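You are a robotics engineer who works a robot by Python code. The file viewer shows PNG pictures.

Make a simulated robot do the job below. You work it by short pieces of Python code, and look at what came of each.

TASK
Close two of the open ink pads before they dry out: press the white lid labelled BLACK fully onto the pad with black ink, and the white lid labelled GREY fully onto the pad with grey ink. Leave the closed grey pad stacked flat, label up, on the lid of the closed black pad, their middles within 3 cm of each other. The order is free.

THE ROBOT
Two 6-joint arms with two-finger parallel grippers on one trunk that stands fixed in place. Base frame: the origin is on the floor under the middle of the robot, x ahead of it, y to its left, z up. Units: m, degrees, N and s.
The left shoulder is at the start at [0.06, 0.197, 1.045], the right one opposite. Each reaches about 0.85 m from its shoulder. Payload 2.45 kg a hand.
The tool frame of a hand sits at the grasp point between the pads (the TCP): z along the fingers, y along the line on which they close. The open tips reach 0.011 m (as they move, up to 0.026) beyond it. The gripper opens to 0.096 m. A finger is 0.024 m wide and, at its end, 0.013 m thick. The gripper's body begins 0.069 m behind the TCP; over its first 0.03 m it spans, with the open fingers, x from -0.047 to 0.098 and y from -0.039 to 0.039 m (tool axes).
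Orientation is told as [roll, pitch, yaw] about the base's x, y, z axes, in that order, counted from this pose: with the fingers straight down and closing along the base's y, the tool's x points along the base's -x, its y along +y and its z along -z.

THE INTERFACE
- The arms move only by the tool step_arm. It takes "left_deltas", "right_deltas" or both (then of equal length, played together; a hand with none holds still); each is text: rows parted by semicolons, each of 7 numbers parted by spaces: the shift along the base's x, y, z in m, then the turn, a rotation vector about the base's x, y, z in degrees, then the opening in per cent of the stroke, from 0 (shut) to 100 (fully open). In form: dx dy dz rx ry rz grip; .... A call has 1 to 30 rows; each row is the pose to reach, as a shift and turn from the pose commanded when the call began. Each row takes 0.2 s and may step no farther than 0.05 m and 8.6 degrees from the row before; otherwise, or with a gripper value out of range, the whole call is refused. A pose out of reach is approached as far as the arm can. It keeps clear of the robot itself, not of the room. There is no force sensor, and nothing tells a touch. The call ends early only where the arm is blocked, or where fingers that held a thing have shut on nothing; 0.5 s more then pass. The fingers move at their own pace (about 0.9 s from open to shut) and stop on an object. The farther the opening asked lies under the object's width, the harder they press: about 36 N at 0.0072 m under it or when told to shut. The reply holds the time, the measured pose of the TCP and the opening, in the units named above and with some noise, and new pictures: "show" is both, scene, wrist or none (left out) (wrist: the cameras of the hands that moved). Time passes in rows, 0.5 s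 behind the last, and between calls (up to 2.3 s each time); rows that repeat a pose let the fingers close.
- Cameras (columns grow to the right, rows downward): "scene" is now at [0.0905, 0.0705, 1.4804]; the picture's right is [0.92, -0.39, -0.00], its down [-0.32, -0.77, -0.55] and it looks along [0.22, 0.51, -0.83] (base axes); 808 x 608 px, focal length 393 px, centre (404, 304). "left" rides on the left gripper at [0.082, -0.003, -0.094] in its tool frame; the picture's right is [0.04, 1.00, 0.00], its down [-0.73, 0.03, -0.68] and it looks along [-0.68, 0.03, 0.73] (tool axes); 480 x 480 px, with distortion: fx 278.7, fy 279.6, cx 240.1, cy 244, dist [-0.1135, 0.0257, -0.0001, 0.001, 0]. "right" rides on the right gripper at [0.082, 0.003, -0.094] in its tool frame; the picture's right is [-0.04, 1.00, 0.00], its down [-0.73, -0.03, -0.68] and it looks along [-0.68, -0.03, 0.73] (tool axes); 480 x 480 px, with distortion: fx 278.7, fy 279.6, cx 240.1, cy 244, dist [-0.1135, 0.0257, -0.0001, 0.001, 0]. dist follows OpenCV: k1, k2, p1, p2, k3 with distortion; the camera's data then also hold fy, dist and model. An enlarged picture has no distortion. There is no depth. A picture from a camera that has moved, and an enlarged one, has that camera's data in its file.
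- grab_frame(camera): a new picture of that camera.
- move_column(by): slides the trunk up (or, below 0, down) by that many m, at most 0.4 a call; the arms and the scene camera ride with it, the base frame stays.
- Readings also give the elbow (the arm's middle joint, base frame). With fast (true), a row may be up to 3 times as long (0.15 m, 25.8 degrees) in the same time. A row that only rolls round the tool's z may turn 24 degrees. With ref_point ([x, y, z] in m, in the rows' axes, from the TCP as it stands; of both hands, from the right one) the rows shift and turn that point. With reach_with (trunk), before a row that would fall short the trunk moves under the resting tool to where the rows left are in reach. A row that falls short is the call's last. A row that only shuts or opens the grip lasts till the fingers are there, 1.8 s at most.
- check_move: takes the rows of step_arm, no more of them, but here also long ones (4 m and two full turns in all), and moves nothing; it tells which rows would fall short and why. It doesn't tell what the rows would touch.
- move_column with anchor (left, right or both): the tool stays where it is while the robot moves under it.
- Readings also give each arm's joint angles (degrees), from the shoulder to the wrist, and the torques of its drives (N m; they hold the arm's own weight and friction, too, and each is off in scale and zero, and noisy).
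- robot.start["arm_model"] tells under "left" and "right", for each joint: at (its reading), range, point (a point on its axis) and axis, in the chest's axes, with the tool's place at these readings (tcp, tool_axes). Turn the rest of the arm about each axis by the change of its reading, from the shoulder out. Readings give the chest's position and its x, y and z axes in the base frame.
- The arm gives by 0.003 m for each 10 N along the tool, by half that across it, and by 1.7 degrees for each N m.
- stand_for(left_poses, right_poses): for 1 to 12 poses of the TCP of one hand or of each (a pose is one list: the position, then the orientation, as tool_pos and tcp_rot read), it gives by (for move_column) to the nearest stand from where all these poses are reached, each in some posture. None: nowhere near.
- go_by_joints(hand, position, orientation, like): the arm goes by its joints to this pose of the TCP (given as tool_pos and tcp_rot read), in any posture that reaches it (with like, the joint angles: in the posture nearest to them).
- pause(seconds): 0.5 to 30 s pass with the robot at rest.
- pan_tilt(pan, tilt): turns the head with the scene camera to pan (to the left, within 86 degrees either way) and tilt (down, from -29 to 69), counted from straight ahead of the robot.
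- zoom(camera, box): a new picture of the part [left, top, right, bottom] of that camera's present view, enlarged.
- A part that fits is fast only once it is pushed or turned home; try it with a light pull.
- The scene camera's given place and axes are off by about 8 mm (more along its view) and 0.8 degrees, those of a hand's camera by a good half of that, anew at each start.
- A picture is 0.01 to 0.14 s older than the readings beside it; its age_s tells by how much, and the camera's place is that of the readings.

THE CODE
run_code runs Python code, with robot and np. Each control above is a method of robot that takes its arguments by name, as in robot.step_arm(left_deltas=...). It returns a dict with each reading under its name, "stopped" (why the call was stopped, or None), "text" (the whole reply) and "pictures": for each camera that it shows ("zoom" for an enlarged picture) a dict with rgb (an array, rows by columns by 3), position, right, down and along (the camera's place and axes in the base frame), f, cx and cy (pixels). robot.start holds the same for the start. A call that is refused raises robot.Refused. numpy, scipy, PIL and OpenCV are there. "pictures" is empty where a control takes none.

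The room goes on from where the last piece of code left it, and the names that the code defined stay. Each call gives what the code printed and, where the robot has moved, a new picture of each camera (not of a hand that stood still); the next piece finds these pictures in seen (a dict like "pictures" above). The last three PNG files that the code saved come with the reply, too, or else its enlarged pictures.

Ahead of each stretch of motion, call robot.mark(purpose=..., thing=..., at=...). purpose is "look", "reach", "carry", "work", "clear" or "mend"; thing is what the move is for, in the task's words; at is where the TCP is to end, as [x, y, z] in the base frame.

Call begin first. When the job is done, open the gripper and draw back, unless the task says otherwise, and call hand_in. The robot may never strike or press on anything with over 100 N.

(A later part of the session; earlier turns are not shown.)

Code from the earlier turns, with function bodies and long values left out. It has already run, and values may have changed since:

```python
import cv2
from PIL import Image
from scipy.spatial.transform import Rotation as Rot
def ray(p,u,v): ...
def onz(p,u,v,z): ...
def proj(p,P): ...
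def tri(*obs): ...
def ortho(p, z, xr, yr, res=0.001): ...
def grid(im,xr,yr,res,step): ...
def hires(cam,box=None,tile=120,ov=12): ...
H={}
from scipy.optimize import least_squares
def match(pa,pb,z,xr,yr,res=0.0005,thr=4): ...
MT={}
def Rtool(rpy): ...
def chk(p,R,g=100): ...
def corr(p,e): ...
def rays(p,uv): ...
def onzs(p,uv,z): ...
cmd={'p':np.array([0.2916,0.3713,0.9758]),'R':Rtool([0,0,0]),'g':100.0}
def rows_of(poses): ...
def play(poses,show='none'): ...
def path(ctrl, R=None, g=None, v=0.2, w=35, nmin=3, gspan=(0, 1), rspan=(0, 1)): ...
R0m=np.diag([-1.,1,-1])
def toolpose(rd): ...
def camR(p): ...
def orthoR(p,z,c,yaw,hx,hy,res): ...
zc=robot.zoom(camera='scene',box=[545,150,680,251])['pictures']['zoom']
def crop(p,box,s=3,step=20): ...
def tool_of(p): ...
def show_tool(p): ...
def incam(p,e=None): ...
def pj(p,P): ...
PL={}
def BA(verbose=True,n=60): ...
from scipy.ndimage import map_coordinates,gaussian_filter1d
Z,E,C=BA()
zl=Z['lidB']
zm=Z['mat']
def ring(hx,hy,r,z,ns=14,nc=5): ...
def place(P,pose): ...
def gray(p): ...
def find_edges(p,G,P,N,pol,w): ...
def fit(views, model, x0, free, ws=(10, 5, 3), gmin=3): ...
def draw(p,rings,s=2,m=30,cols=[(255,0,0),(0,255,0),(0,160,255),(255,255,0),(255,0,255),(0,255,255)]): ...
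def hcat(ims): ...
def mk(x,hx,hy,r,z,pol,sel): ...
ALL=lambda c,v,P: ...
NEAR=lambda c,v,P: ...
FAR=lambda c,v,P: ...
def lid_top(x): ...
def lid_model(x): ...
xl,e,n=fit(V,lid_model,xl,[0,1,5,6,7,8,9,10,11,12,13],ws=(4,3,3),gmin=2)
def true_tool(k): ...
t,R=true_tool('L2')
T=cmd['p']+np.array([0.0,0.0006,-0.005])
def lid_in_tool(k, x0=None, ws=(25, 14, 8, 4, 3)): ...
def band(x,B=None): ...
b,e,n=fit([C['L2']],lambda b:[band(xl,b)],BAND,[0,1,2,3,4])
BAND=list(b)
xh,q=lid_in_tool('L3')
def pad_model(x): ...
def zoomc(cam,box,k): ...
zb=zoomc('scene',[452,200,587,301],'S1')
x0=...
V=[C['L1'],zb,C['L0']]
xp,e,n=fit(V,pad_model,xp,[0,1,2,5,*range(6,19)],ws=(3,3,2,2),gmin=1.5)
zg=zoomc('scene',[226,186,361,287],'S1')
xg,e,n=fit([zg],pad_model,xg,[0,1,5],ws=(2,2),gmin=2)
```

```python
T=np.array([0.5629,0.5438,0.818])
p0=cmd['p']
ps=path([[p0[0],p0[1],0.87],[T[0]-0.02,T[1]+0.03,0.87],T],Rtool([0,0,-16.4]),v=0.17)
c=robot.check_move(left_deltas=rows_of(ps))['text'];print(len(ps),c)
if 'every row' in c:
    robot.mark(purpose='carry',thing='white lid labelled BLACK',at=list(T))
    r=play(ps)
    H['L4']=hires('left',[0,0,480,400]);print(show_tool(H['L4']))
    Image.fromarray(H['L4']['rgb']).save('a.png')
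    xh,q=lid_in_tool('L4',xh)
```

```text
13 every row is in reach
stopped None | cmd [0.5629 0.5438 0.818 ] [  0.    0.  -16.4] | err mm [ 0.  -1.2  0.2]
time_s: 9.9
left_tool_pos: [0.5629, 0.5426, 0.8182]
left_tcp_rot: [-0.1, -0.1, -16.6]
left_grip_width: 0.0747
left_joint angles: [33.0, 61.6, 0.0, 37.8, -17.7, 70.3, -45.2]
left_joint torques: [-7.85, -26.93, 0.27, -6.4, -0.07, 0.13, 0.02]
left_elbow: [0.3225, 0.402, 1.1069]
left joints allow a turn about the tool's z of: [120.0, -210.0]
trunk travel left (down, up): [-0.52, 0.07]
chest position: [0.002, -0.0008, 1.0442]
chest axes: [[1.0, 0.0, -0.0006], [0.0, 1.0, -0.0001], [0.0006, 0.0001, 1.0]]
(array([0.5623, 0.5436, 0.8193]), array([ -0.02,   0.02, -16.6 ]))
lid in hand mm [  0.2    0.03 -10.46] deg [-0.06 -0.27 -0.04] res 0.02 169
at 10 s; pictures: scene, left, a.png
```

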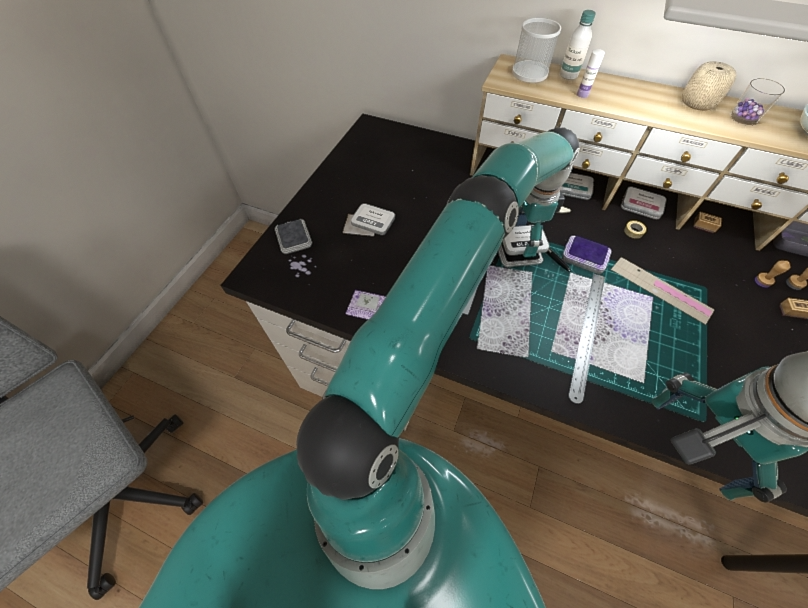

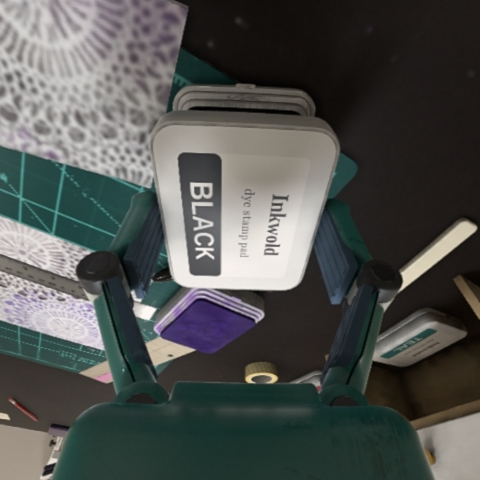

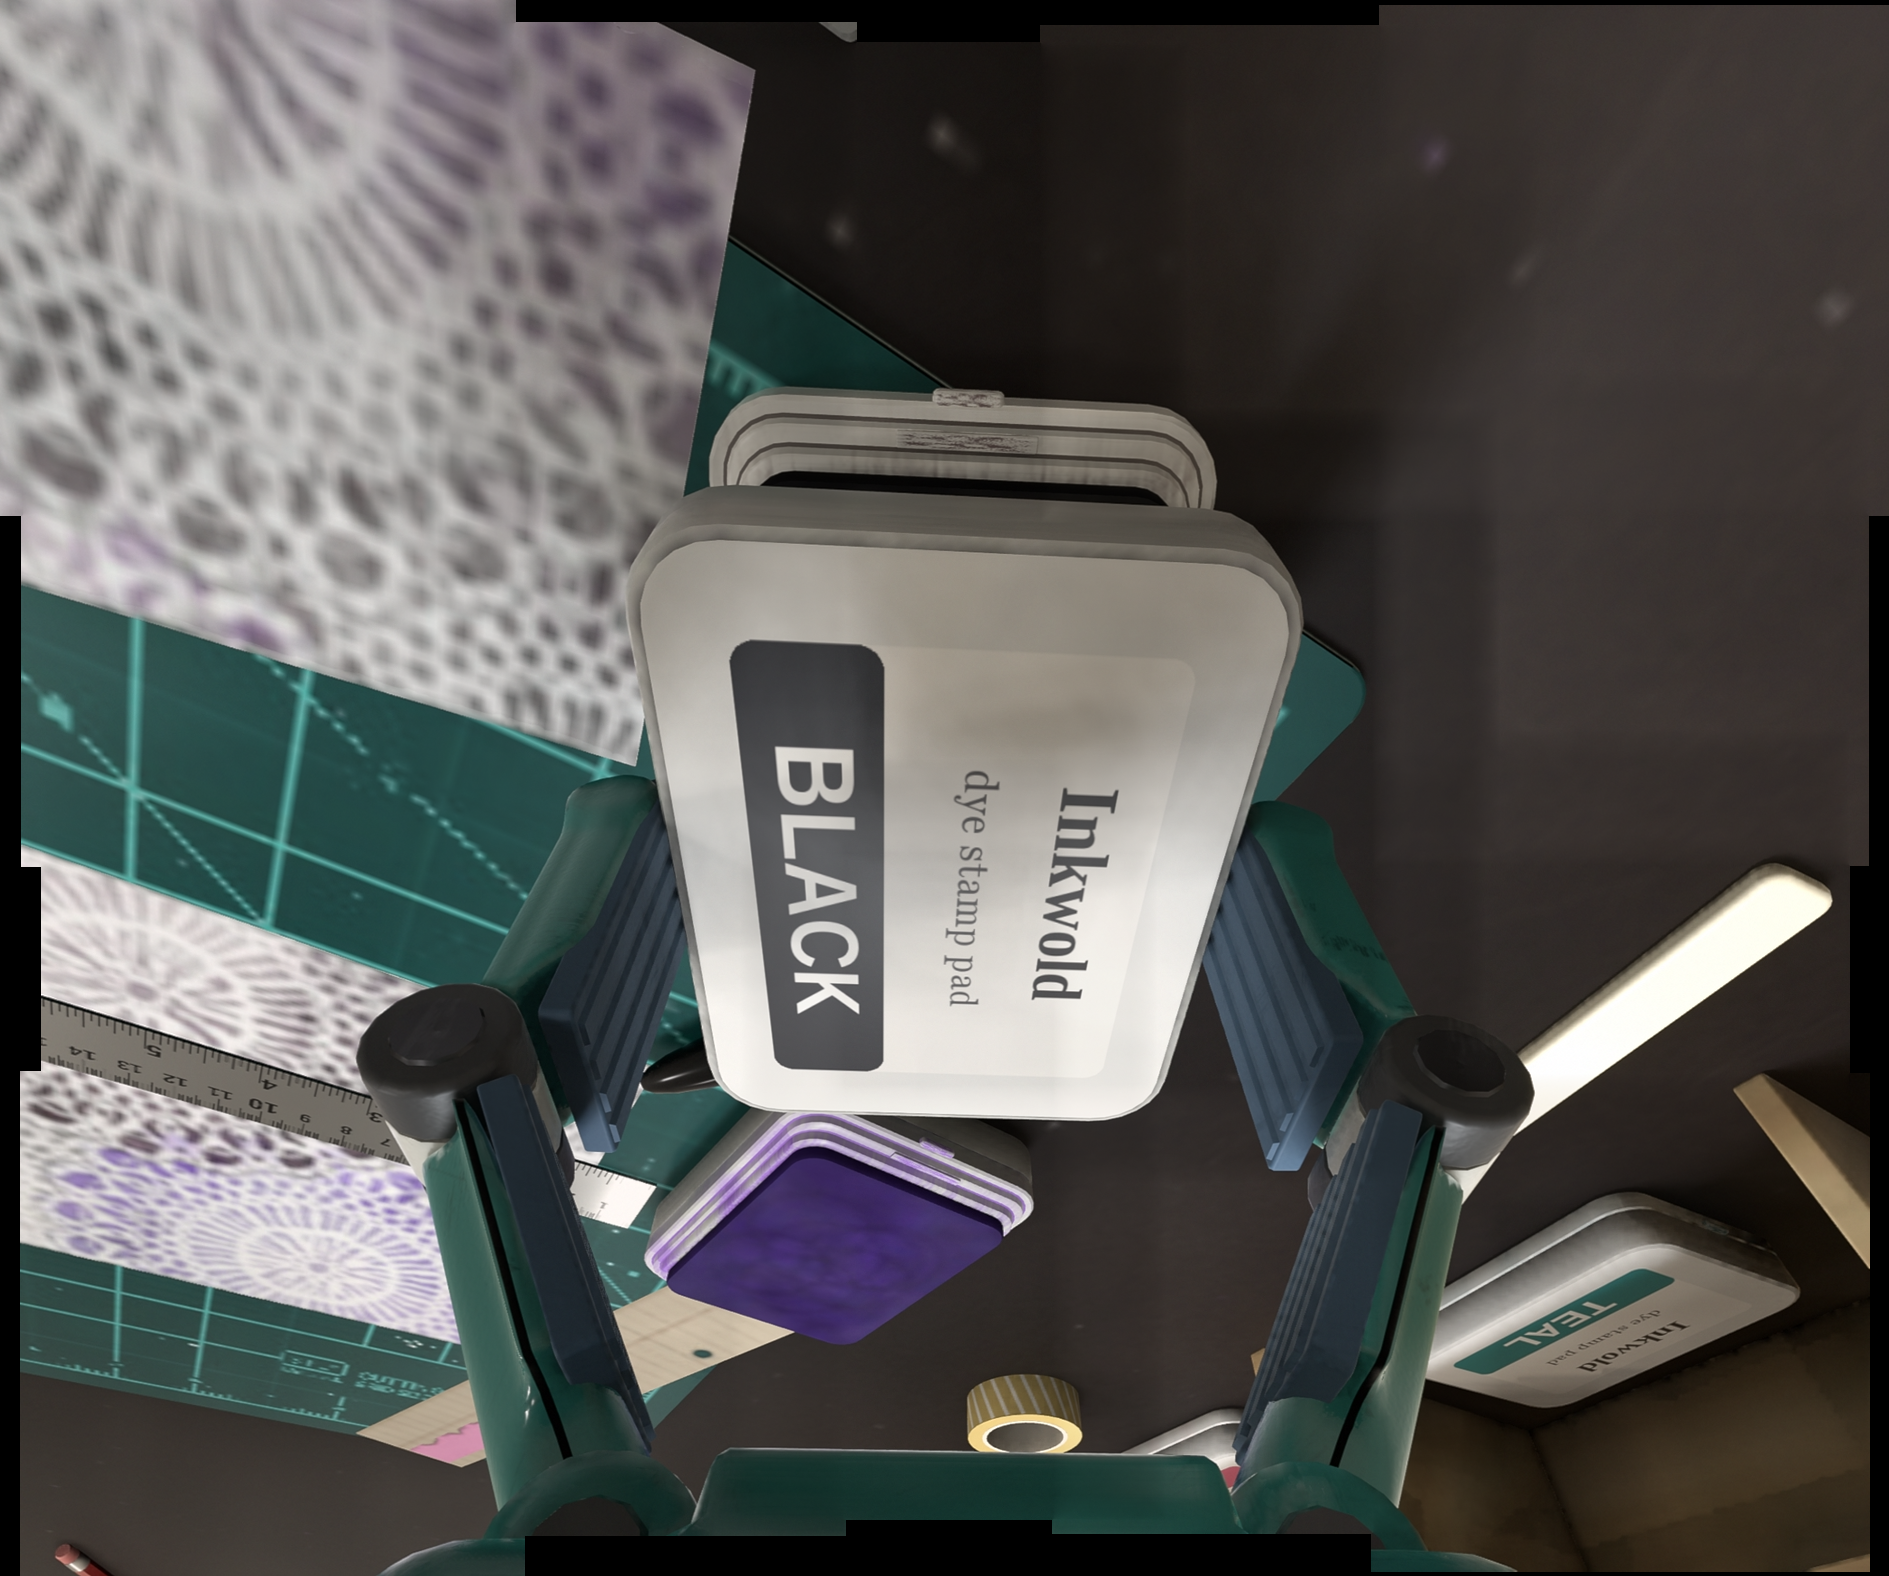

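```python
for b in ['L0','L1','S0']:
    MT['L4',b]=match(corr(H['L4'],E['L']),C[b],zm,(0.35,0.9),(0.1,0.65),thr=2);print(len(MT['L4',b][0]))
Z,E,C=BA();zl=Z['lidB'];zm=Z['mat']
xl[2]=zl
V=[C['L2'],C['L1'],C['S0'],C['L0']]
xl,e,n=fit(V,lambda x:[band(x)],xl,[0,1,5],ws=(12,6,4));xl,e,n=fit(V,lid_model,xl,[0,1,5,6,7,8,9,10,11,12,13],ws=(4,3,3),gmin=2);print(xl*1000,np.degrees(xl[5]),e,n)
b,e,n=fit([C['L2']],lambda b:[band(xl,b)],BAND,[0,1,2,3,4]);BAND=list(b)
xh,q=lid_in_tool('L4',xh)
def lid_world(k,xh):
    t,R=true_tool(k);R=R@R0m
    return np.r_[t+R@xh[:3],Rot.from_matrix(R@Rot.from_euler('xyz',xh[3:6]).as_matrix()).as_euler('xyz')]
lw=lid_world('L4',xh);print('lid world',lw[:3],np.degrees(lw[3:]))
def recam(z,k): return dict(z,**{a:C[k][a] for a in('position','right','down','along')})
zb=recam(zb,'S1')
V=[C['L1'],zb,C['L0']]
xp,e,n=fit(V,lambda x:[pad_model(x)[0],pad_model(x)[2]],xp,[0,1,2,5,6,7,8,12],ws=(6,4,3),gmin=2);print('far views',(xp*1000).round(2),np.degrees(xp[5]),e,n)
im=grid(orthoR(C['L4'],xp[2]-0.0093,lw[:2],np.degrees(lw[5]),0.06,0.05,0.0001),(-.06,.06),(-.05,.05),0.0001,0.005)
Image.fromarray((255*(im[850:]/255)**0.7).astype(np.uint8)).resize((2000,700),Image.BICUBIC).save('a.png')
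Image.fromarray(draw(C['L4'],pad_model(xp),3,m=20)[:520]).save('b.png')
```

```text
1085
884
1016
{'mat': np.float64(0.752), 'lidB': np.float64(0.7602)} +- [0.001 0.001] rms 0.520653210812471 F [ 48.8704  11.5961  11.3712   9.788  -32.9684] cam in tool [ 0.0832 -0.0043 -0.0908]
L [-1.2 -3.1  1.5] [-0.23  0.41 -0.27] sd [0.2 0.5 1.1] [0.05 0.07 0.06]
R [-1.1 -2.1 14.1] [-0.16  0.06 -0.22] sd [1.  1.  1.4] [0.09 0.1  0.1 ]
S [-10.6  -1.1  -2.4] [-0.74 -0.85 -0.43] sd [1.3 1.2 1.7] [0.08 0.09 0.09]
L0 [ 0.15 -0.71  0.4 ] [ 0.05 -0.02 -0.03]
L1 [-0.11 -0.22 -1.44] [-0.11 -0.   -0.01]
L2 [0.12 1.09 0.62] [-0.03  0.09  0.05]
L4 [-0.05 -0.09  0.33] [-0.02 -0.04 -0.01]
R0 [-0.01 -0.02  0.14] [-0.01  0.   -0.01]
S0 [-0.02  0.04 -0.01] [-0. -0. -0.]
S1 [-0.02 -0.05  0.  ] [-0.01 -0.01 -0.  ]
[ 389.2248  699.974   760.2322    0.        0.     -785.1908   46.3737
   35.5615    9.5469   47.9109   36.9829   11.1297   -0.2486  -12.7852] -44.98811816749054 0.2392303284457401 280
lid in hand mm [  0.21   0.04 -10.55] deg [-0.09 -0.27 -0.04] res 0.01 169
lid world [0.5627 0.5434 0.8085] [ -0.1498  -0.2701 -16.6502]
far views [ 562.91  543.93  766.08    0.      0.   -286.53   39.91   30.87    6.85
    2.45    5.5     6.66   -3.17   -6.     -8.57  -12.94    8.27   11.78
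    8.64] -16.41704144740803 0.03573372186423663 186
at 10 s; pictures: a.png, b.png
```

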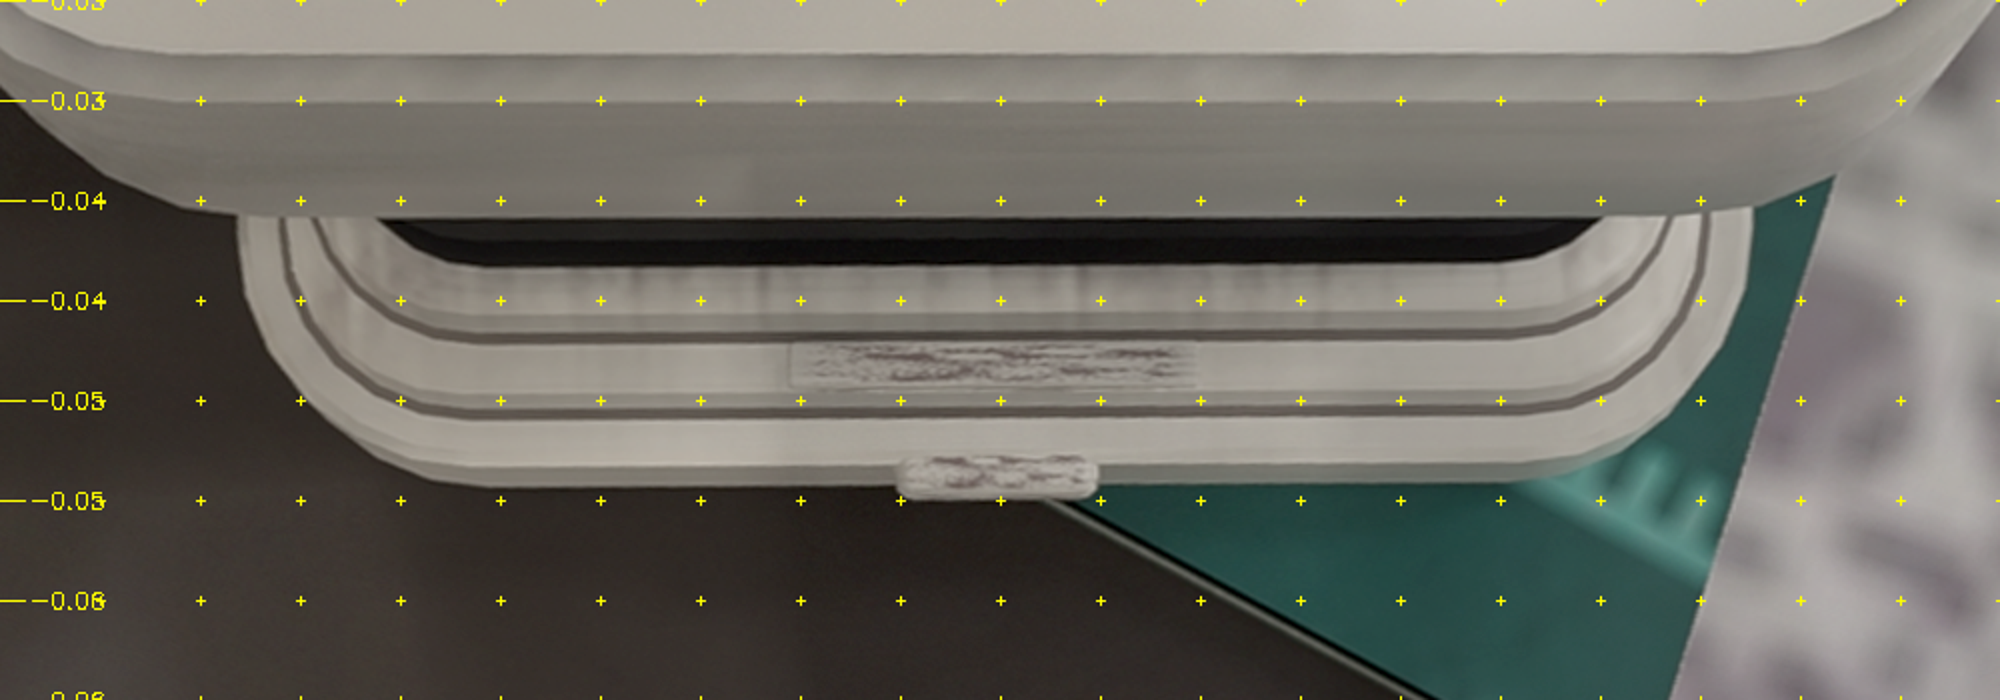

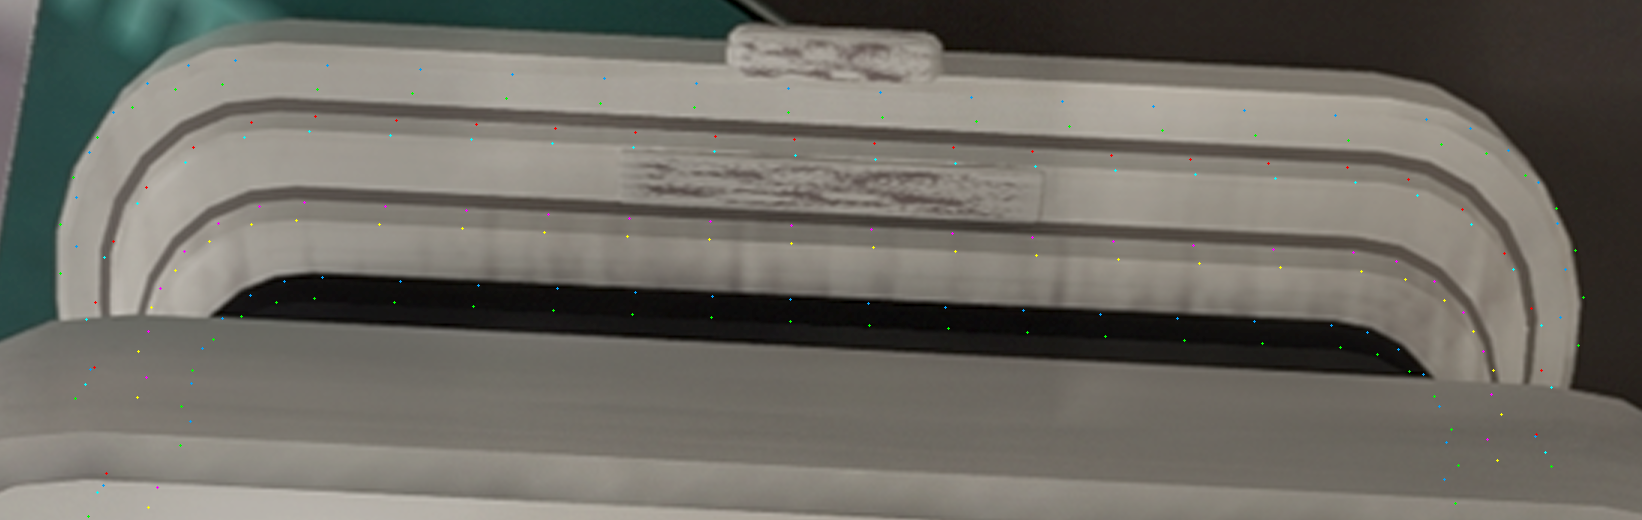

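```python
T=cmd['p']+np.array([0.0001,0.0003,-0.039])
ps=path([T],Rtool([0.1,0.2,-16.2]),v=0.05)
robot.mark(purpose='carry',thing='white lid labelled BLACK',at=list(T))
r=play(ps)
def look(k,box=[0,0,480,400],ref=('L4','S0')):
    H[k]=hires('left',box);print('by camera',show_tool(H[k]))
    c=corr(H[k],E['L']);Ms=[(C[b],)+match(c,C[b],zm,(0.35,0.9),(0.1,0.65),thr=2) for b in ref]
    P=np.vstack([onzs(cb,v,zm) for cb,u,v in Ms]);U=np.vstack([u for cb,u,v in Ms])
    s=least_squares(lambda e:(pj(corr(c,e),P)-U).ravel(),np.zeros(6),x_scale=0.001,loss='cauchy')
    C[k]=corr(c,s.x);print('pnp',len(P),(s.x[:3]*1000).round(2),np.degrees(s.x[3:]).round(2),'tool',true_tool(k)[0])
look('L5');xh,q=lid_in_tool('L5',xh);lw=lid_world('L5',xh);print('lid world',lw[:3],np.degrees(lw[3:]))
Image.fromarray(H['L5']['rgb'][300:1250,450:1450]).save('a.png')
Image.fromarray(robot.zoom(camera='scene',box=[480,220,560,280])['pictures']['zoom']['rgb']).save('b.png')
```

```text
stopped None | cmd [0.563  0.5441 0.779 ] [  0.1   0.2 -16.2] | err mm [-1.6  0.2  1.9]
time_s: 11.3
left_tool_pos: [0.5614, 0.5443, 0.7809]
left_tcp_rot: [0.0, 0.2, -16.2]
left_grip_width: 0.0747
left_joint angles: [34.1, 65.4, 0.0, 36.9, -18.0, 67.2, -44.8]
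left_joint torques: [-6.34, -24.91, 0.22, -5.46, -0.11, 0.41, 0.07]
left_elbow: [0.3243, 0.4014, 1.0839]
left joints allow a turn about the tool's z of: [120.0, -210.0]
trunk travel left (down, up): [-0.52, 0.07]
chest position: [0.0018, -0.0012, 1.0443]
chest axes: [[1.0, 0.0, -0.0005], [0.0, 1.0, 0.0003], [0.0005, -0.0003, 1.0]]
by camera (array([0.5618, 0.5441, 0.781 ]), array([  0.06,   0.21, -16.24]))
pnp 1836 [-0.57 -0.1   0.06] [-0.1   0.04 -0.07] tool [0.5618 0.5436 0.781 ]
lid in hand mm [  0.2    0.04 -10.54] deg [-0.09 -0.24 -0.04] res 0.01 172
lid world [0.562  0.5436 0.7705] [ -0.0481  -0.137  -16.1933]
at 11 s; pictures: scene, left, a.png, b.png
```

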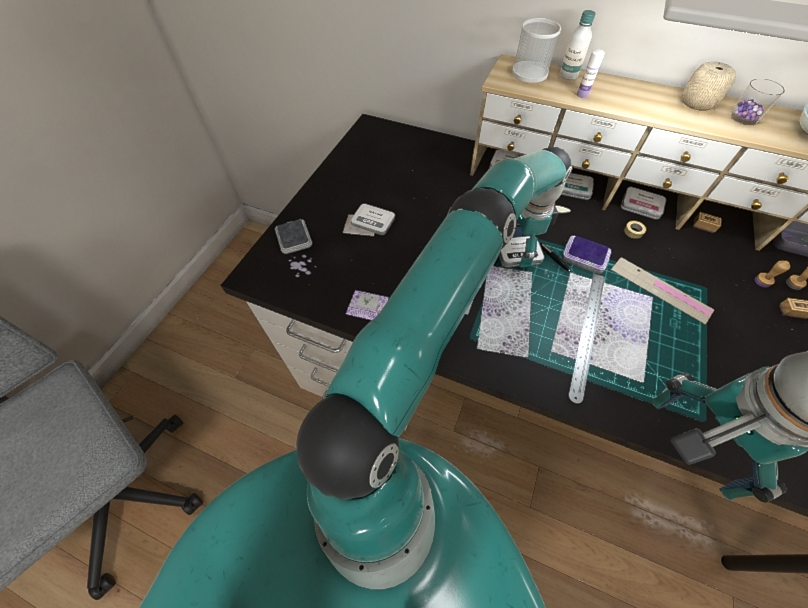

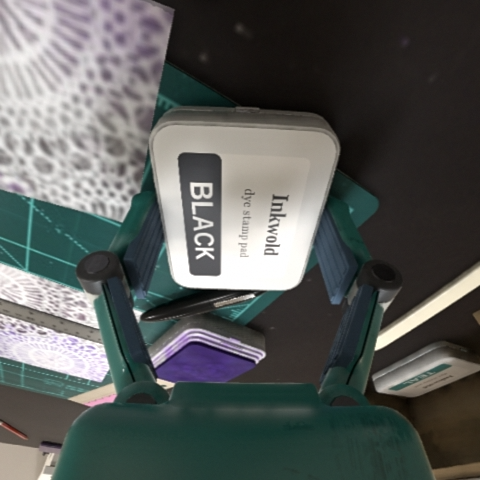

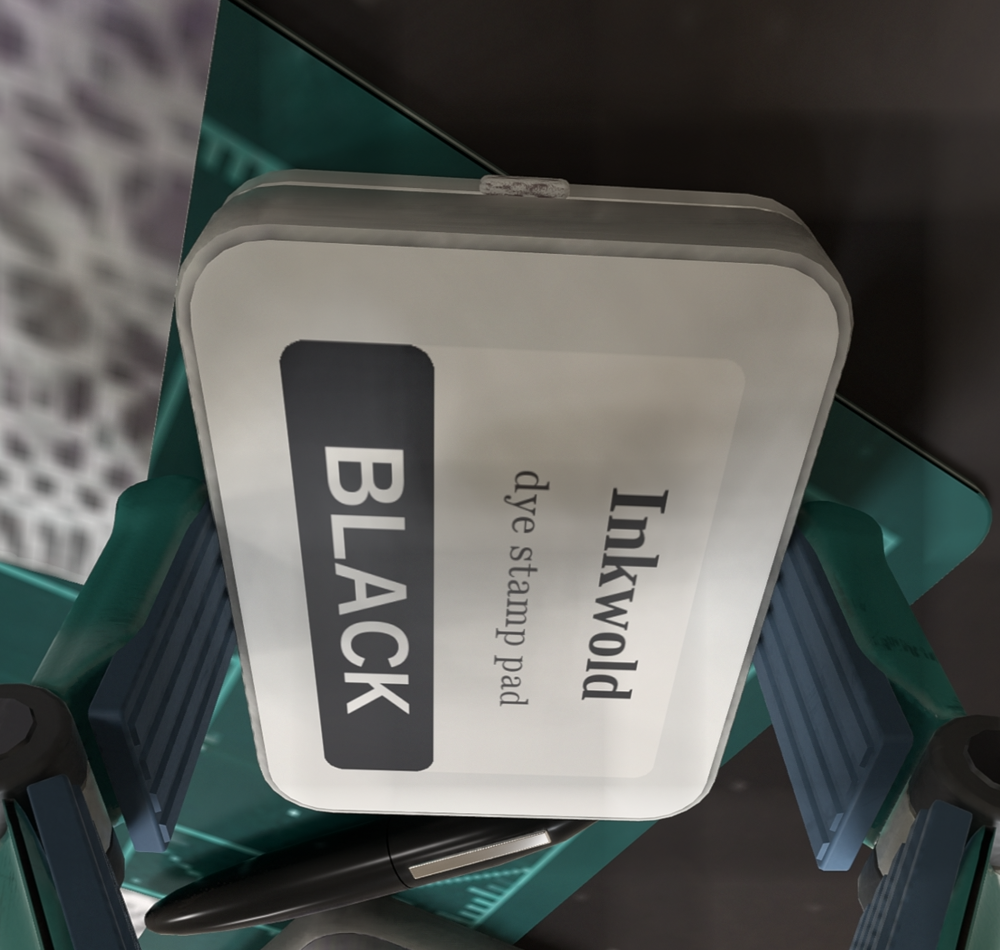

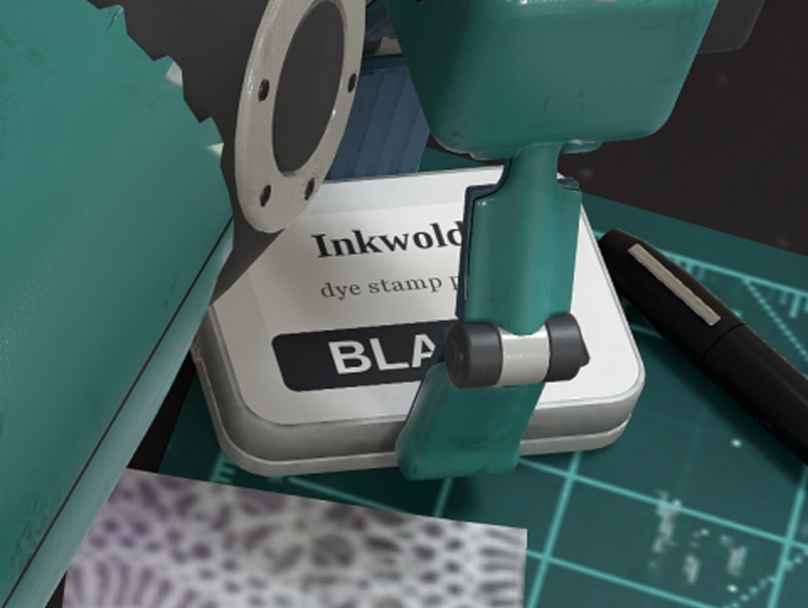

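```python
T=cmd['p']+np.array([0.0003,0.0,-0.008])
robot.mark(purpose='work',thing='white lid labelled BLACK',at=list(T))
r=play(path([T],v=0.015))
look('L6');xh,q=lid_in_tool('L6',xh);lw=lid_world('L6',xh);print('lid world',lw[:3],np.degrees(lw[3:]))
Image.fromarray(H['L6']['rgb'][300:1250,450:1450]).save('a.png')
Image.fromarray(robot.zoom(camera='scene',box=[480,220,560,280])['pictures']['zoom']['rgb']).save('b.png')
```

```text
stopped None | cmd [0.5633 0.5441 0.771 ] [  0.1   0.2 -16.2] | err mm [-1.6 -0.6  9.2]
time_s: 12.3
left_tool_pos: [0.5617, 0.5435, 0.7802]
left_tcp_rot: [0.0, 0.1, -16.2]
left_grip_width: 0.0752
left_joint angles: [34.1, 66.3, 0.0, 35.3, -17.9, 68.0, -45.1]
left_joint torques: [-4.77, -17.16, 0.29, -3.2, -0.2, -0.88, 0.06]
left_elbow: [0.3254, 0.4036, 1.0762]
left joints allow a turn about the tool's z of: [120.0, -210.0]
trunk travel left (down, up): [-0.52, 0.07]
chest position: [-0.0005, -0.0018, 1.0428]
chest axes: [[1.0, 0.0, 0.0007], [0.0, 1.0, 0.001], [-0.0007, -0.001, 1.0]]
by camera (array([0.5621, 0.5443, 0.7805]), array([  0.03,   0.18, -16.23]))
pnp 1715 [-0.6  -0.23  0.1 ] [-0.1   0.04 -0.08] tool [0.562  0.5438 0.7804]
lid in hand mm [  0.21   0.03 -10.53] deg [-0.08 -0.25 -0.03] res 0.03 172
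lid world [0.5622 0.5438 0.7699] [ -0.0719  -0.1596 -16.1842]
at 12 s; pictures: scene, a.png, b.png
```

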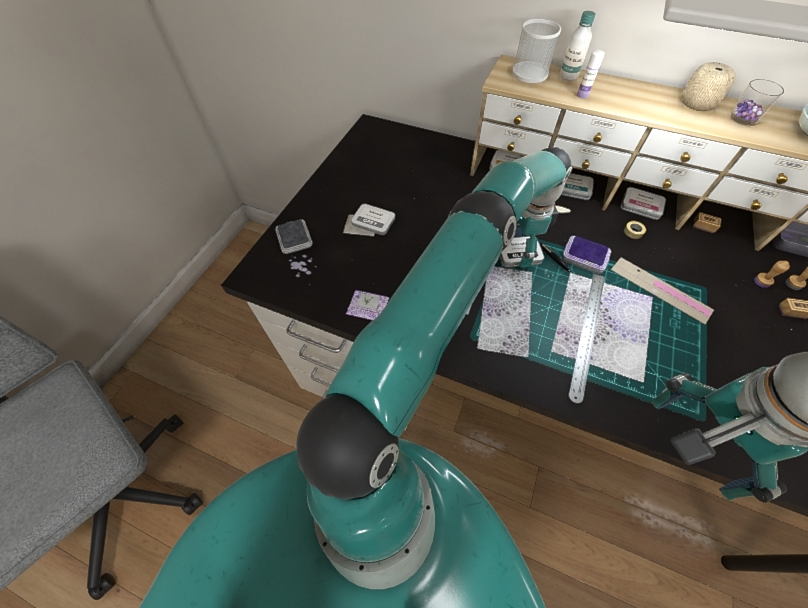

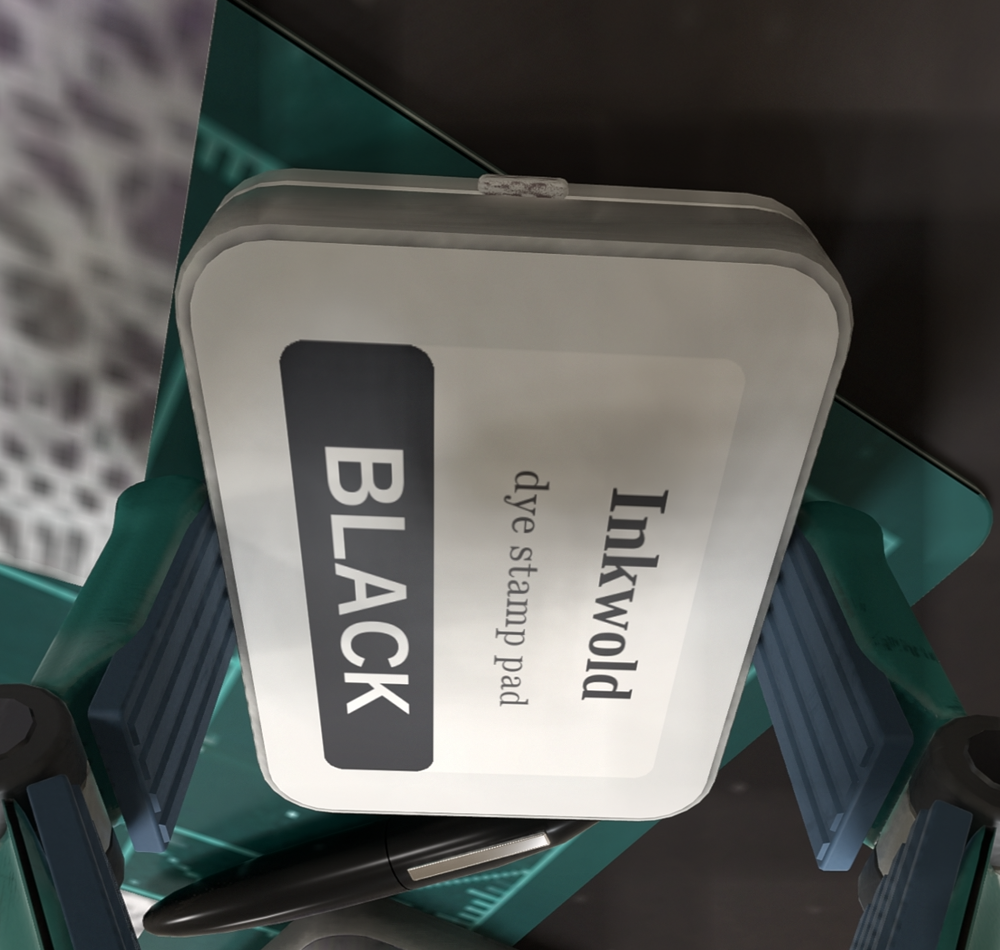

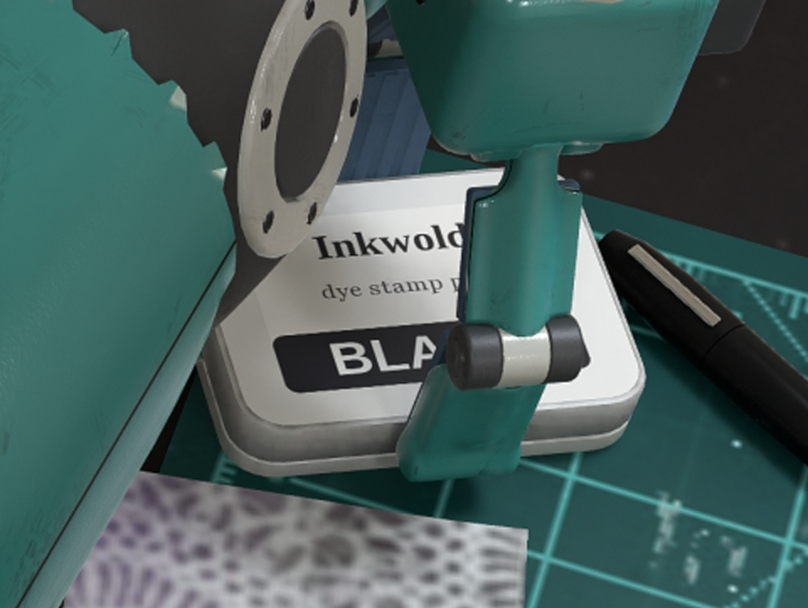

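```python
zt=corr(zc,E['S'])
zt=recam(zc,'S1')
P=onzs(zt,[(175,197)],0.767)[0];print(P)
ua,ub=match(C['L4'],zt,0.767,(P[0]-.05,P[0]+.05),(P[1]-.05,P[1]+.05),res=0.0002,thr=3)
X=[tri((C['L4'],*p),(zt,*q)) for p,q in zip(ua,ub)];Q=np.array([x[0] for x in X]);print('teal top',len(Q),Q.mean(0),Q.std(0))
print('table speck',tri((C['L4'],939,133),(C['L1'],901,955)),tri((C['L4'],839,229),(C['L1'],875,1031)))
for uv in [(939,133),(839,229),(1833,307)]:
    Pq=onzs(C['L4'],[uv],0.748);print(Pq,pj(C['L1'],Pq),pj(C['L2'],Pq))
H['S2']=hires('scene',[440,160,700,400],tile=102)
c=corr(H['S2'],E['S']);u,v=match(c,C['S0'],zm,(0.35,0.9),(0.1,0.65),thr=2);Pw=onzs(C['S0'],v,zm)
s=least_squares(lambda e:(pj(corr(c,e),Pw)-u).ravel(),np.zeros(6),x_scale=0.001,loss='cauchy');C['S2']=corr(c,s.x)
def side(p,x,sgn=-1,res=0.00005):
    # picture of the long side wall, straightened: columns along the lid, rows downward from its top
    a=np.arange(-.052,.052,res*1.3);z=np.arange(0.003,-.022,-res);A,Zz=np.meshgrid(a,z)
    U=pj(p,place(np.c_[A.ravel(),np.full(A.size,sgn*xl[10]),Zz.ravel()],x)).astype(np.float32)
    im=cv2.remap(p['rgb'],U[:,0].reshape(A.shape),U[:,1].reshape(A.shape),cv2.INTER_CUBIC);im=(255*(im/255.)**0.7).astype(np.uint8)
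    for k in range(0,22,2):
        rr=int((0.003+k/1000)/res);cv2.putText(im,str(k),(0,rr+4),0,0.45,(255,255,0),1)
        for cc in (30,400,1200):cv2.line(im,(cc,rr),(cc+12,rr),(255,255,0),1)
    return im
ims=[]
for nm,uv,yaw in [('teal',(175,197),-41),('rose',(594,304),-46)]:
    x=xl.copy();x[:3]=onzs(zt,[uv],0.7665)[0];x[5]=np.radians(yaw)
    x,e,n=fit([zt],lambda x:[band(x)],x,[0,1,5],ws=(10,6,4,3));print(nm,x[:3],np.degrees(x[5]),e,n);ims.append(side(zt,x))
x=xl.copy();x[:6]=lw;x,e,n=fit([C['S2']],lambda x:[band(x)],x,[0,1,5],ws=(4,3));print(x[:3],e,n);ims.append(side(C['S2'],x))
Image.fromarray(np.vstack(ims)).save('a.png')
```

```text
[0.8203 0.693  0.767 ]
teal top 111 [0.819  0.6921 0.7677] [0.0117 0.0139 0.0001]
table speck (array([0.4922, 0.5623, 0.708 ]), [0.0038, 0.0038]) (array([0.4978, 0.5455, 0.7324]), [0.0034, 0.0034])
[[0.4879 0.5605 0.748 ]] [[ 872.873  1029.5512]] [[ 838.0485 1160.6896]]
[[0.4942 0.545  0.748 ]] [[ 854.5194 1058.6755]] [[ 816.0083 1187.1445]]
[[0.5361 0.6782 0.748 ]] [[1250.8312  934.4158]] [[1350.8626 1070.0308]]
teal [0.8219 0.6939 0.7665] -40.30776784985753 0.02421819337170306 64
rose [0.9494 0.5663 0.7665] -49.204519869769435 0.022427932485760152 64
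[0.5624 0.5439 0.7699] 0.24269629155262 56
at 12 s; pictures: a.png
```

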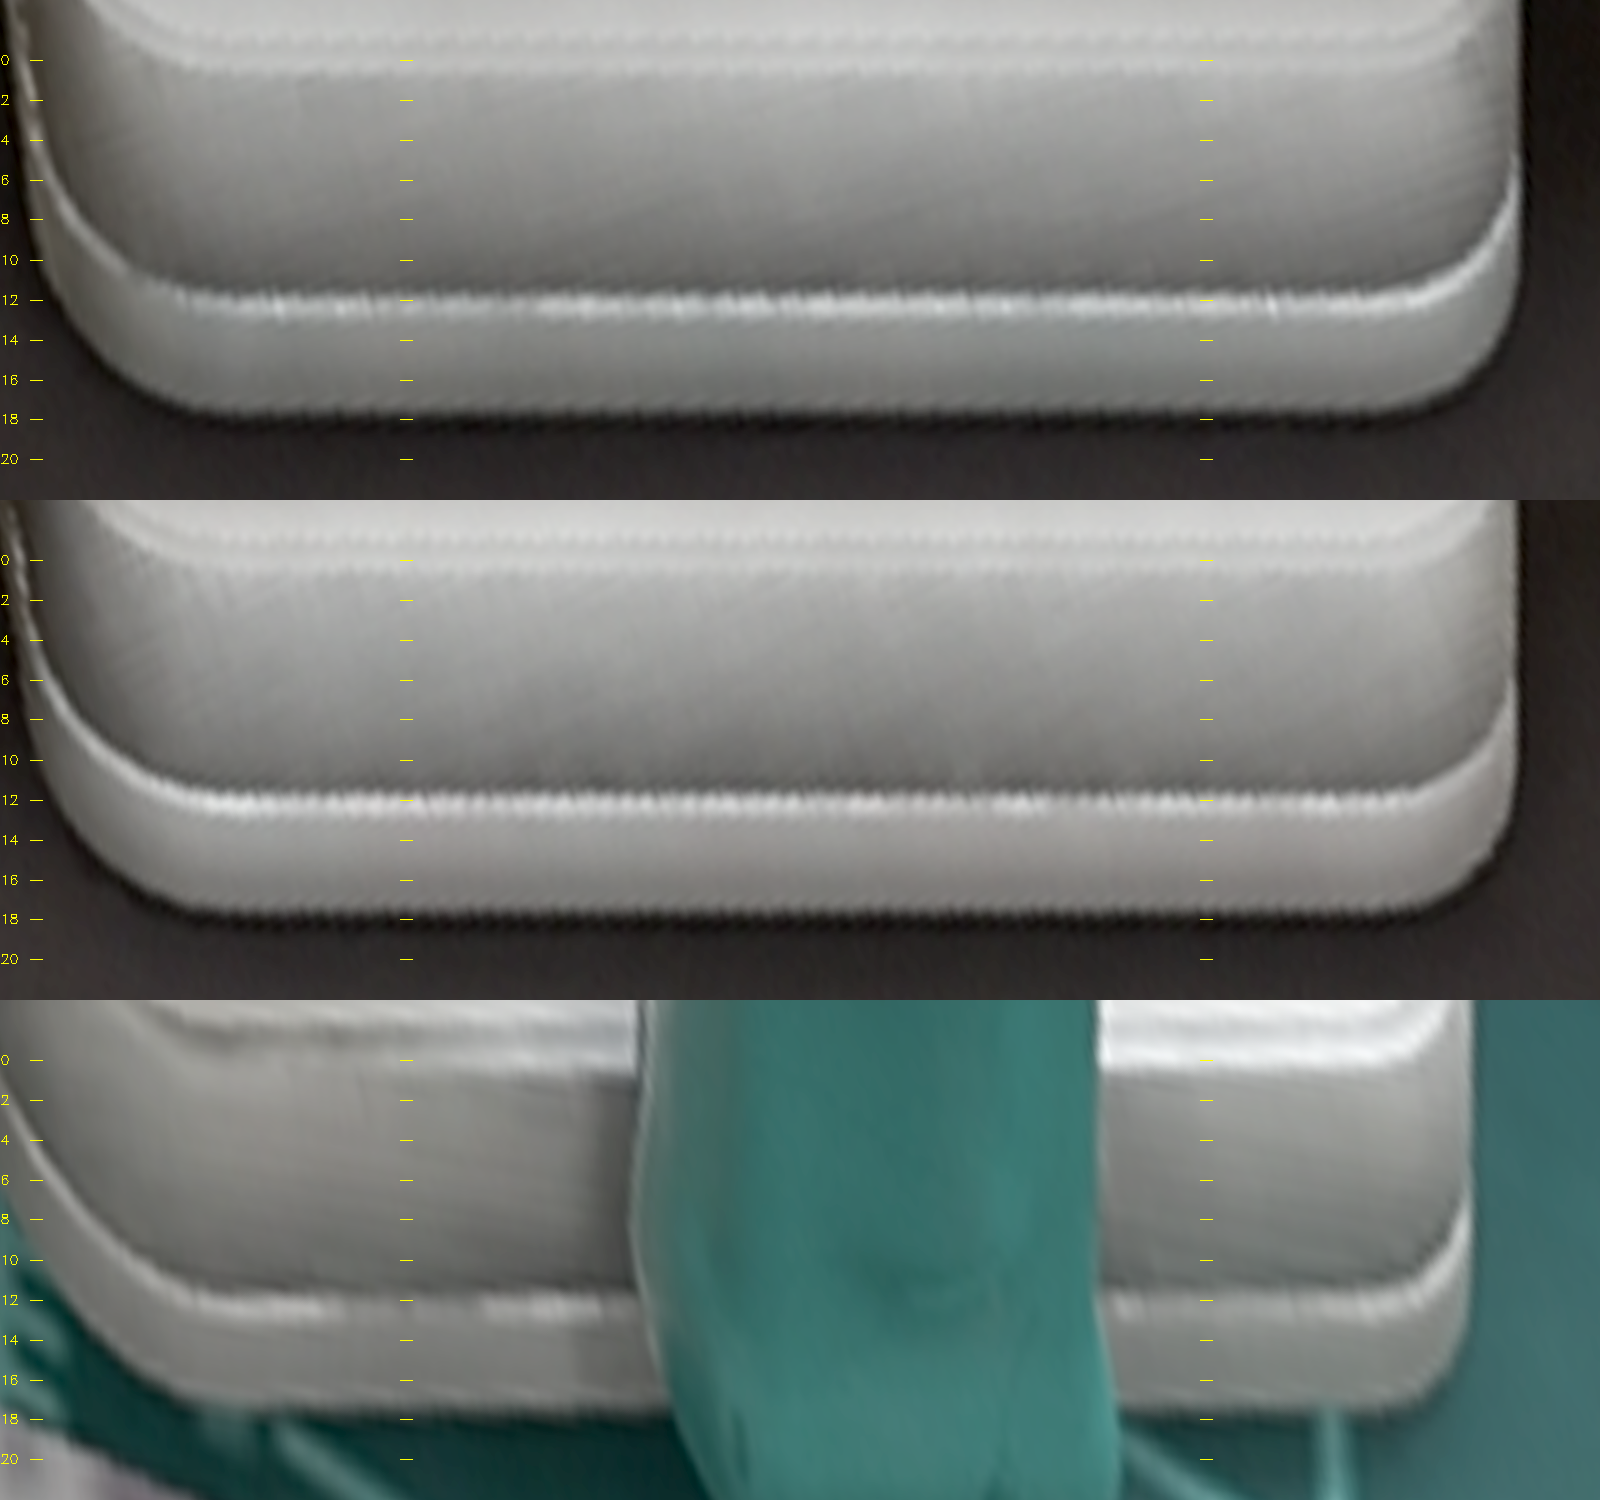

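```python
T=np.array([cmd['p'][0],cmd['p'][1],0.786])
robot.mark(purpose='work',thing='white lid labelled BLACK',at=list(T))
r=play(path([T],v=0.03))
look('L7');xh,q=lid_in_tool('L7',xh);lw=lid_world('L7',xh);print('lid world',lw[:3],np.degrees(lw[3:]))
Image.fromarray(np.vstack([crop(H[k],[600,440,1330,600],2,1000) for k in('L6','L7')])).save('a.png')
Image.fromarray(robot.zoom(camera='scene',box=[480,220,560,280])['pictures']['zoom']['rgb']).save('b.png')
```

```text
stopped None | cmd [0.5633 0.5441 0.786 ] [  0.1   0.2 -16.2] | err mm [-1.5 -1.1  1.2]
time_s: 13.4
left_tool_pos: [0.5618, 0.543, 0.7872]
left_tcp_rot: [0.0, 0.2, -16.2]
left_grip_width: 0.0749
left_joint angles: [33.8, 64.9, 0.0, 36.9, -18.0, 67.8, -44.6]
left_joint torques: [-7.58, -27.66, 0.17, -6.29, -0.24, 0.11, 0.1]
left_elbow: [0.3244, 0.4034, 1.0893]
left joints allow a turn about the tool's z of: [120.0, -210.0]
trunk travel left (down, up): [-0.52, 0.07]
chest position: [0.0005, 0.0009, 1.0431]
chest axes: [[1.0, 0.0, -0.0007], [0.0, 1.0, -0.0001], [0.0007, 0.0001, 1.0]]
by camera (array([0.5619, 0.5449, 0.7865]), array([ -0.04,   0.25, -16.1 ]))
pnp 1815 [-1.65  1.12  0.56] [-0.09 -0.    0.08] tool [0.5628 0.543  0.787 ]
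lid in hand mm [  0.2    0.04 -10.53] deg [-0.1  -0.24 -0.03] res 0.01 172
lid world [0.563  0.543  0.7765] [ -0.0845  -0.0738 -16.1882]
at 13 s; pictures: scene, left, a.png, b.png
```

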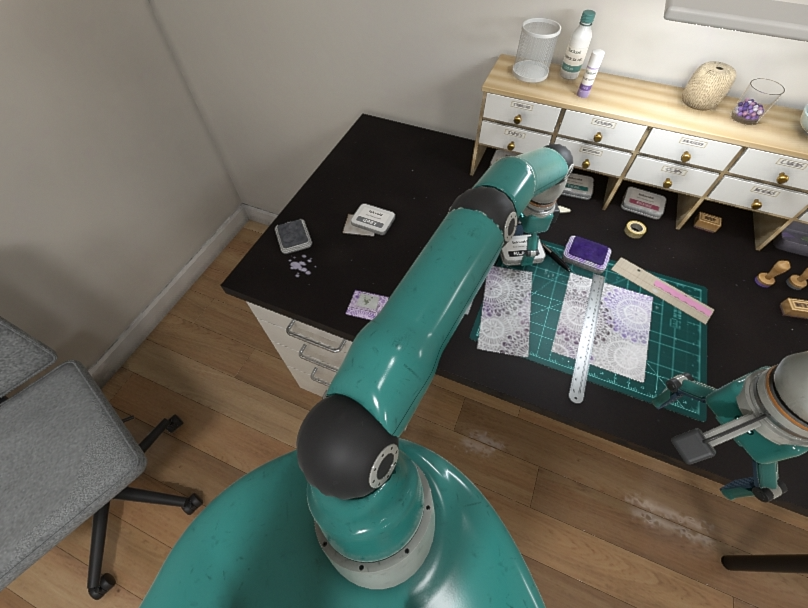

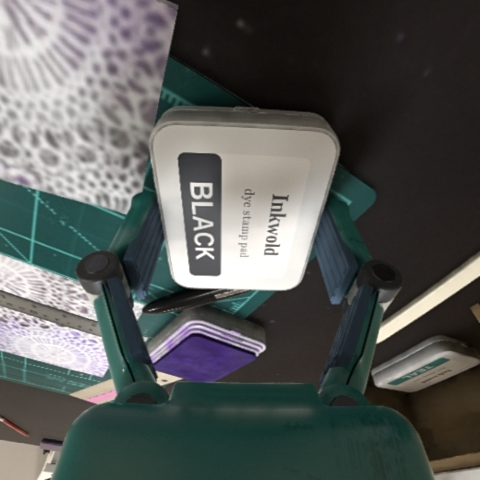

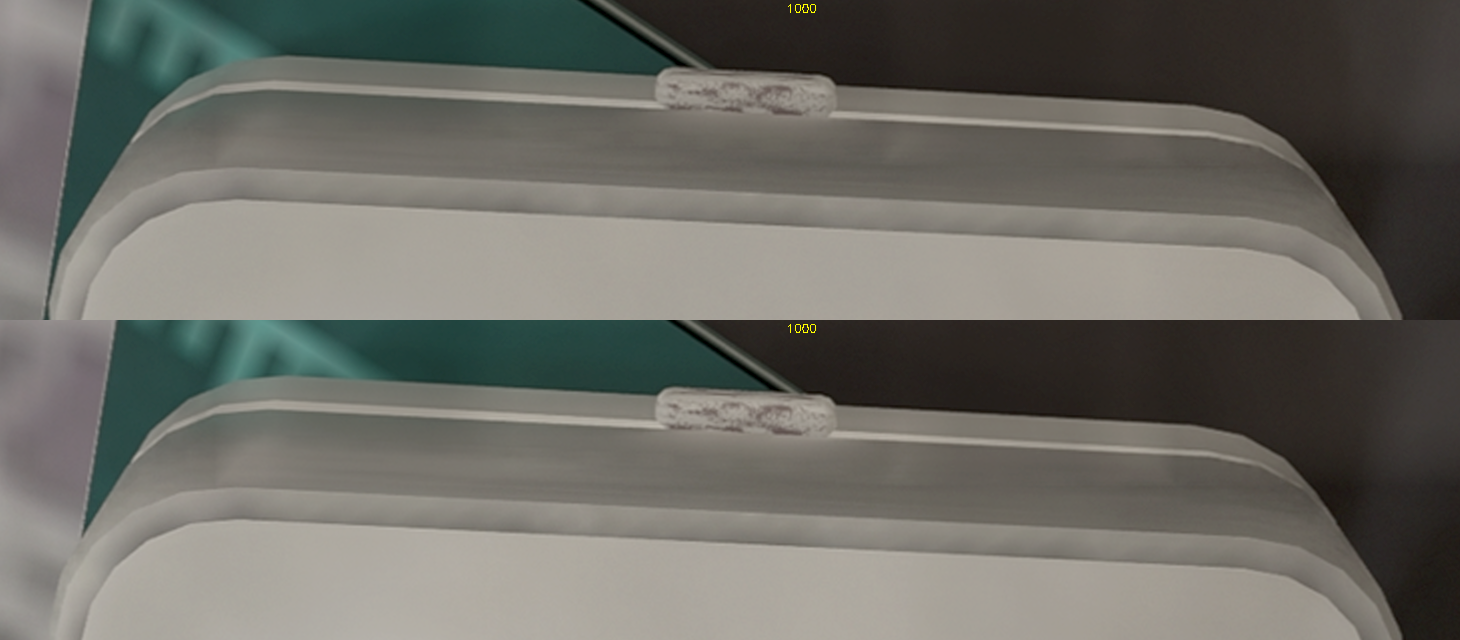

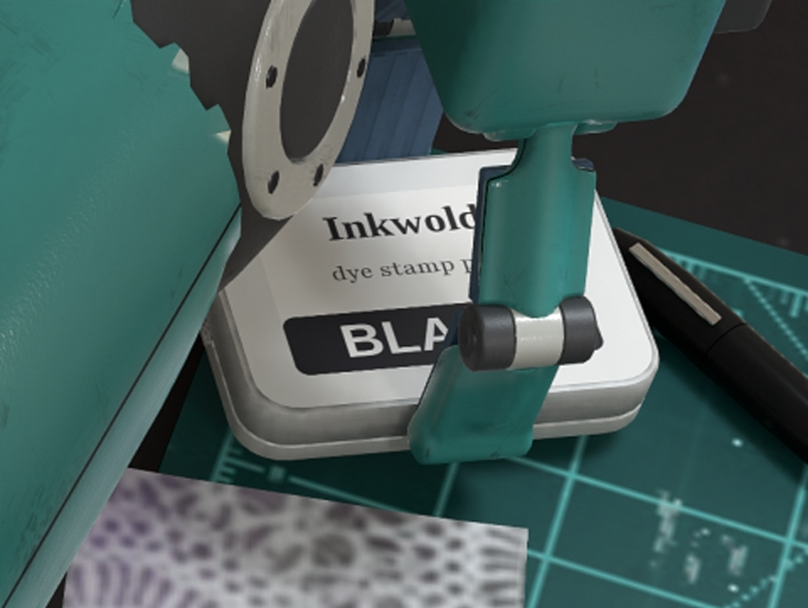

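```python
xgl=xl.copy();xgl[:3]=onzs(C['S0'],[(373,591)],zl+0.0002)[0];xgl[5]=np.radians(-45.5)
xgl,e,n=fit([C['S0']],lambda x:[band(x)],xgl,[0,1,5],ws=(10,6,4,3));xgl,e,n=fit([C['S0']],lambda x:[band(x),lid_model(x)[1]],xgl,[0,1,5],ws=(3,3));print('grey lid',xgl[:3],np.degrees(xgl[5]),e,n)
x2,e,n=fit([C['S0']],lambda x:[band(x),lid_model(x)[1]],xgl,[0,1,3,4,5],ws=(3,3));print('tilt',np.degrees(x2[3:6]),e)
zg=recam(zg,'S1')
def pad2(x):
    hx,hy,r=xp[6:9]
    return [mk(x,hx,hy,r,0,0,FAR),mk(x,hx,hy,r,xp[12],1,NEAR)]
xg[2]=0.7492+0.0141
xg,e,n=fit([zg],pad2,xg,[0,1,5],ws=(4,3,2),gmin=2);print('grey pad',xg[:3],np.degrees(xg[5]),e,n)
Image.fromarray(hcat([draw(zg,pad2(xg),3,m=30),draw(C['S0'],lid_model(xgl)+[band(xgl)],3)])).save('a.png')
sh=np.array([0.0615,0.1964,1.0457])
def RY(yaw,lean): return Rot.from_euler('z',yaw,degrees=True)*Rot.from_euler('y',lean,degrees=True)
def wd(p,R): return np.linalg.norm(np.array(p)+R.apply([0,0,0.2217])-sh)
print('now',wd(cmd['p'],cmd['R']))
for lean in (0,-8,-12,-15):
    A=[([xgl[0],xgl[1],0.771],RY(134.5,lean)),([xg[0],xg[1],0.777],RY(89.4,lean)),([0.563,0.543,0.798],RY(-16.2,lean))]
    print(lean,[round(wd(*a),4) for a in A])
    poses=[([0.56,0.545,0.85],cmd['R'],92),([0.42,0.64,0.87],RY(60,lean/2),92),([xgl[0],xgl[1],0.83],A[0][1],92),(*A[0],92),([xgl[0],xgl[1],0.82],A[0][1],92),([xg[0],xg[1],0.82],A[1][1],92),(*A[1],92),([xg[0],xg[1],0.85],A[1][1],92),([0.563,0.543,0.85],A[2][1],92),(*A[2],92)]
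    print(robot.check_move(left_deltas=rows_of(poses))['text'])
```

```text
grey lid [0.2764 0.786  0.7604] -45.4918393567354 0.4184275353238032 103
tilt [ -0.7716   0.9548 -45.0732] 0.05425195722439421
grey pad [0.0732 0.808  0.7633] 89.74908009776483 0.17362383689486607 44
now 0.6118597518323597
0 [np.float64(0.6298), np.float64(0.6135), np.float64(0.6102)]
left hand would fall short: row 4, 5 (row 4: the arm is stretched; short by 0.03 m and 0.0 degrees; another posture of the arm reaches the last pose; with reach_with the robot looks for a place from which the rows are in reach)
-8 [np.float64(0.6174), np.float64(0.5829), np.float64(0.5913)]
every row is in reach
-12 [np.float64(0.6119), np.float64(0.568), np.float64(0.5824)]
every row is in reach
-15 [np.float64(0.6082), np.float64(0.557), np.float64(0.5761)]
every row is in reach
at 13 s; pictures: scene, a.png
```

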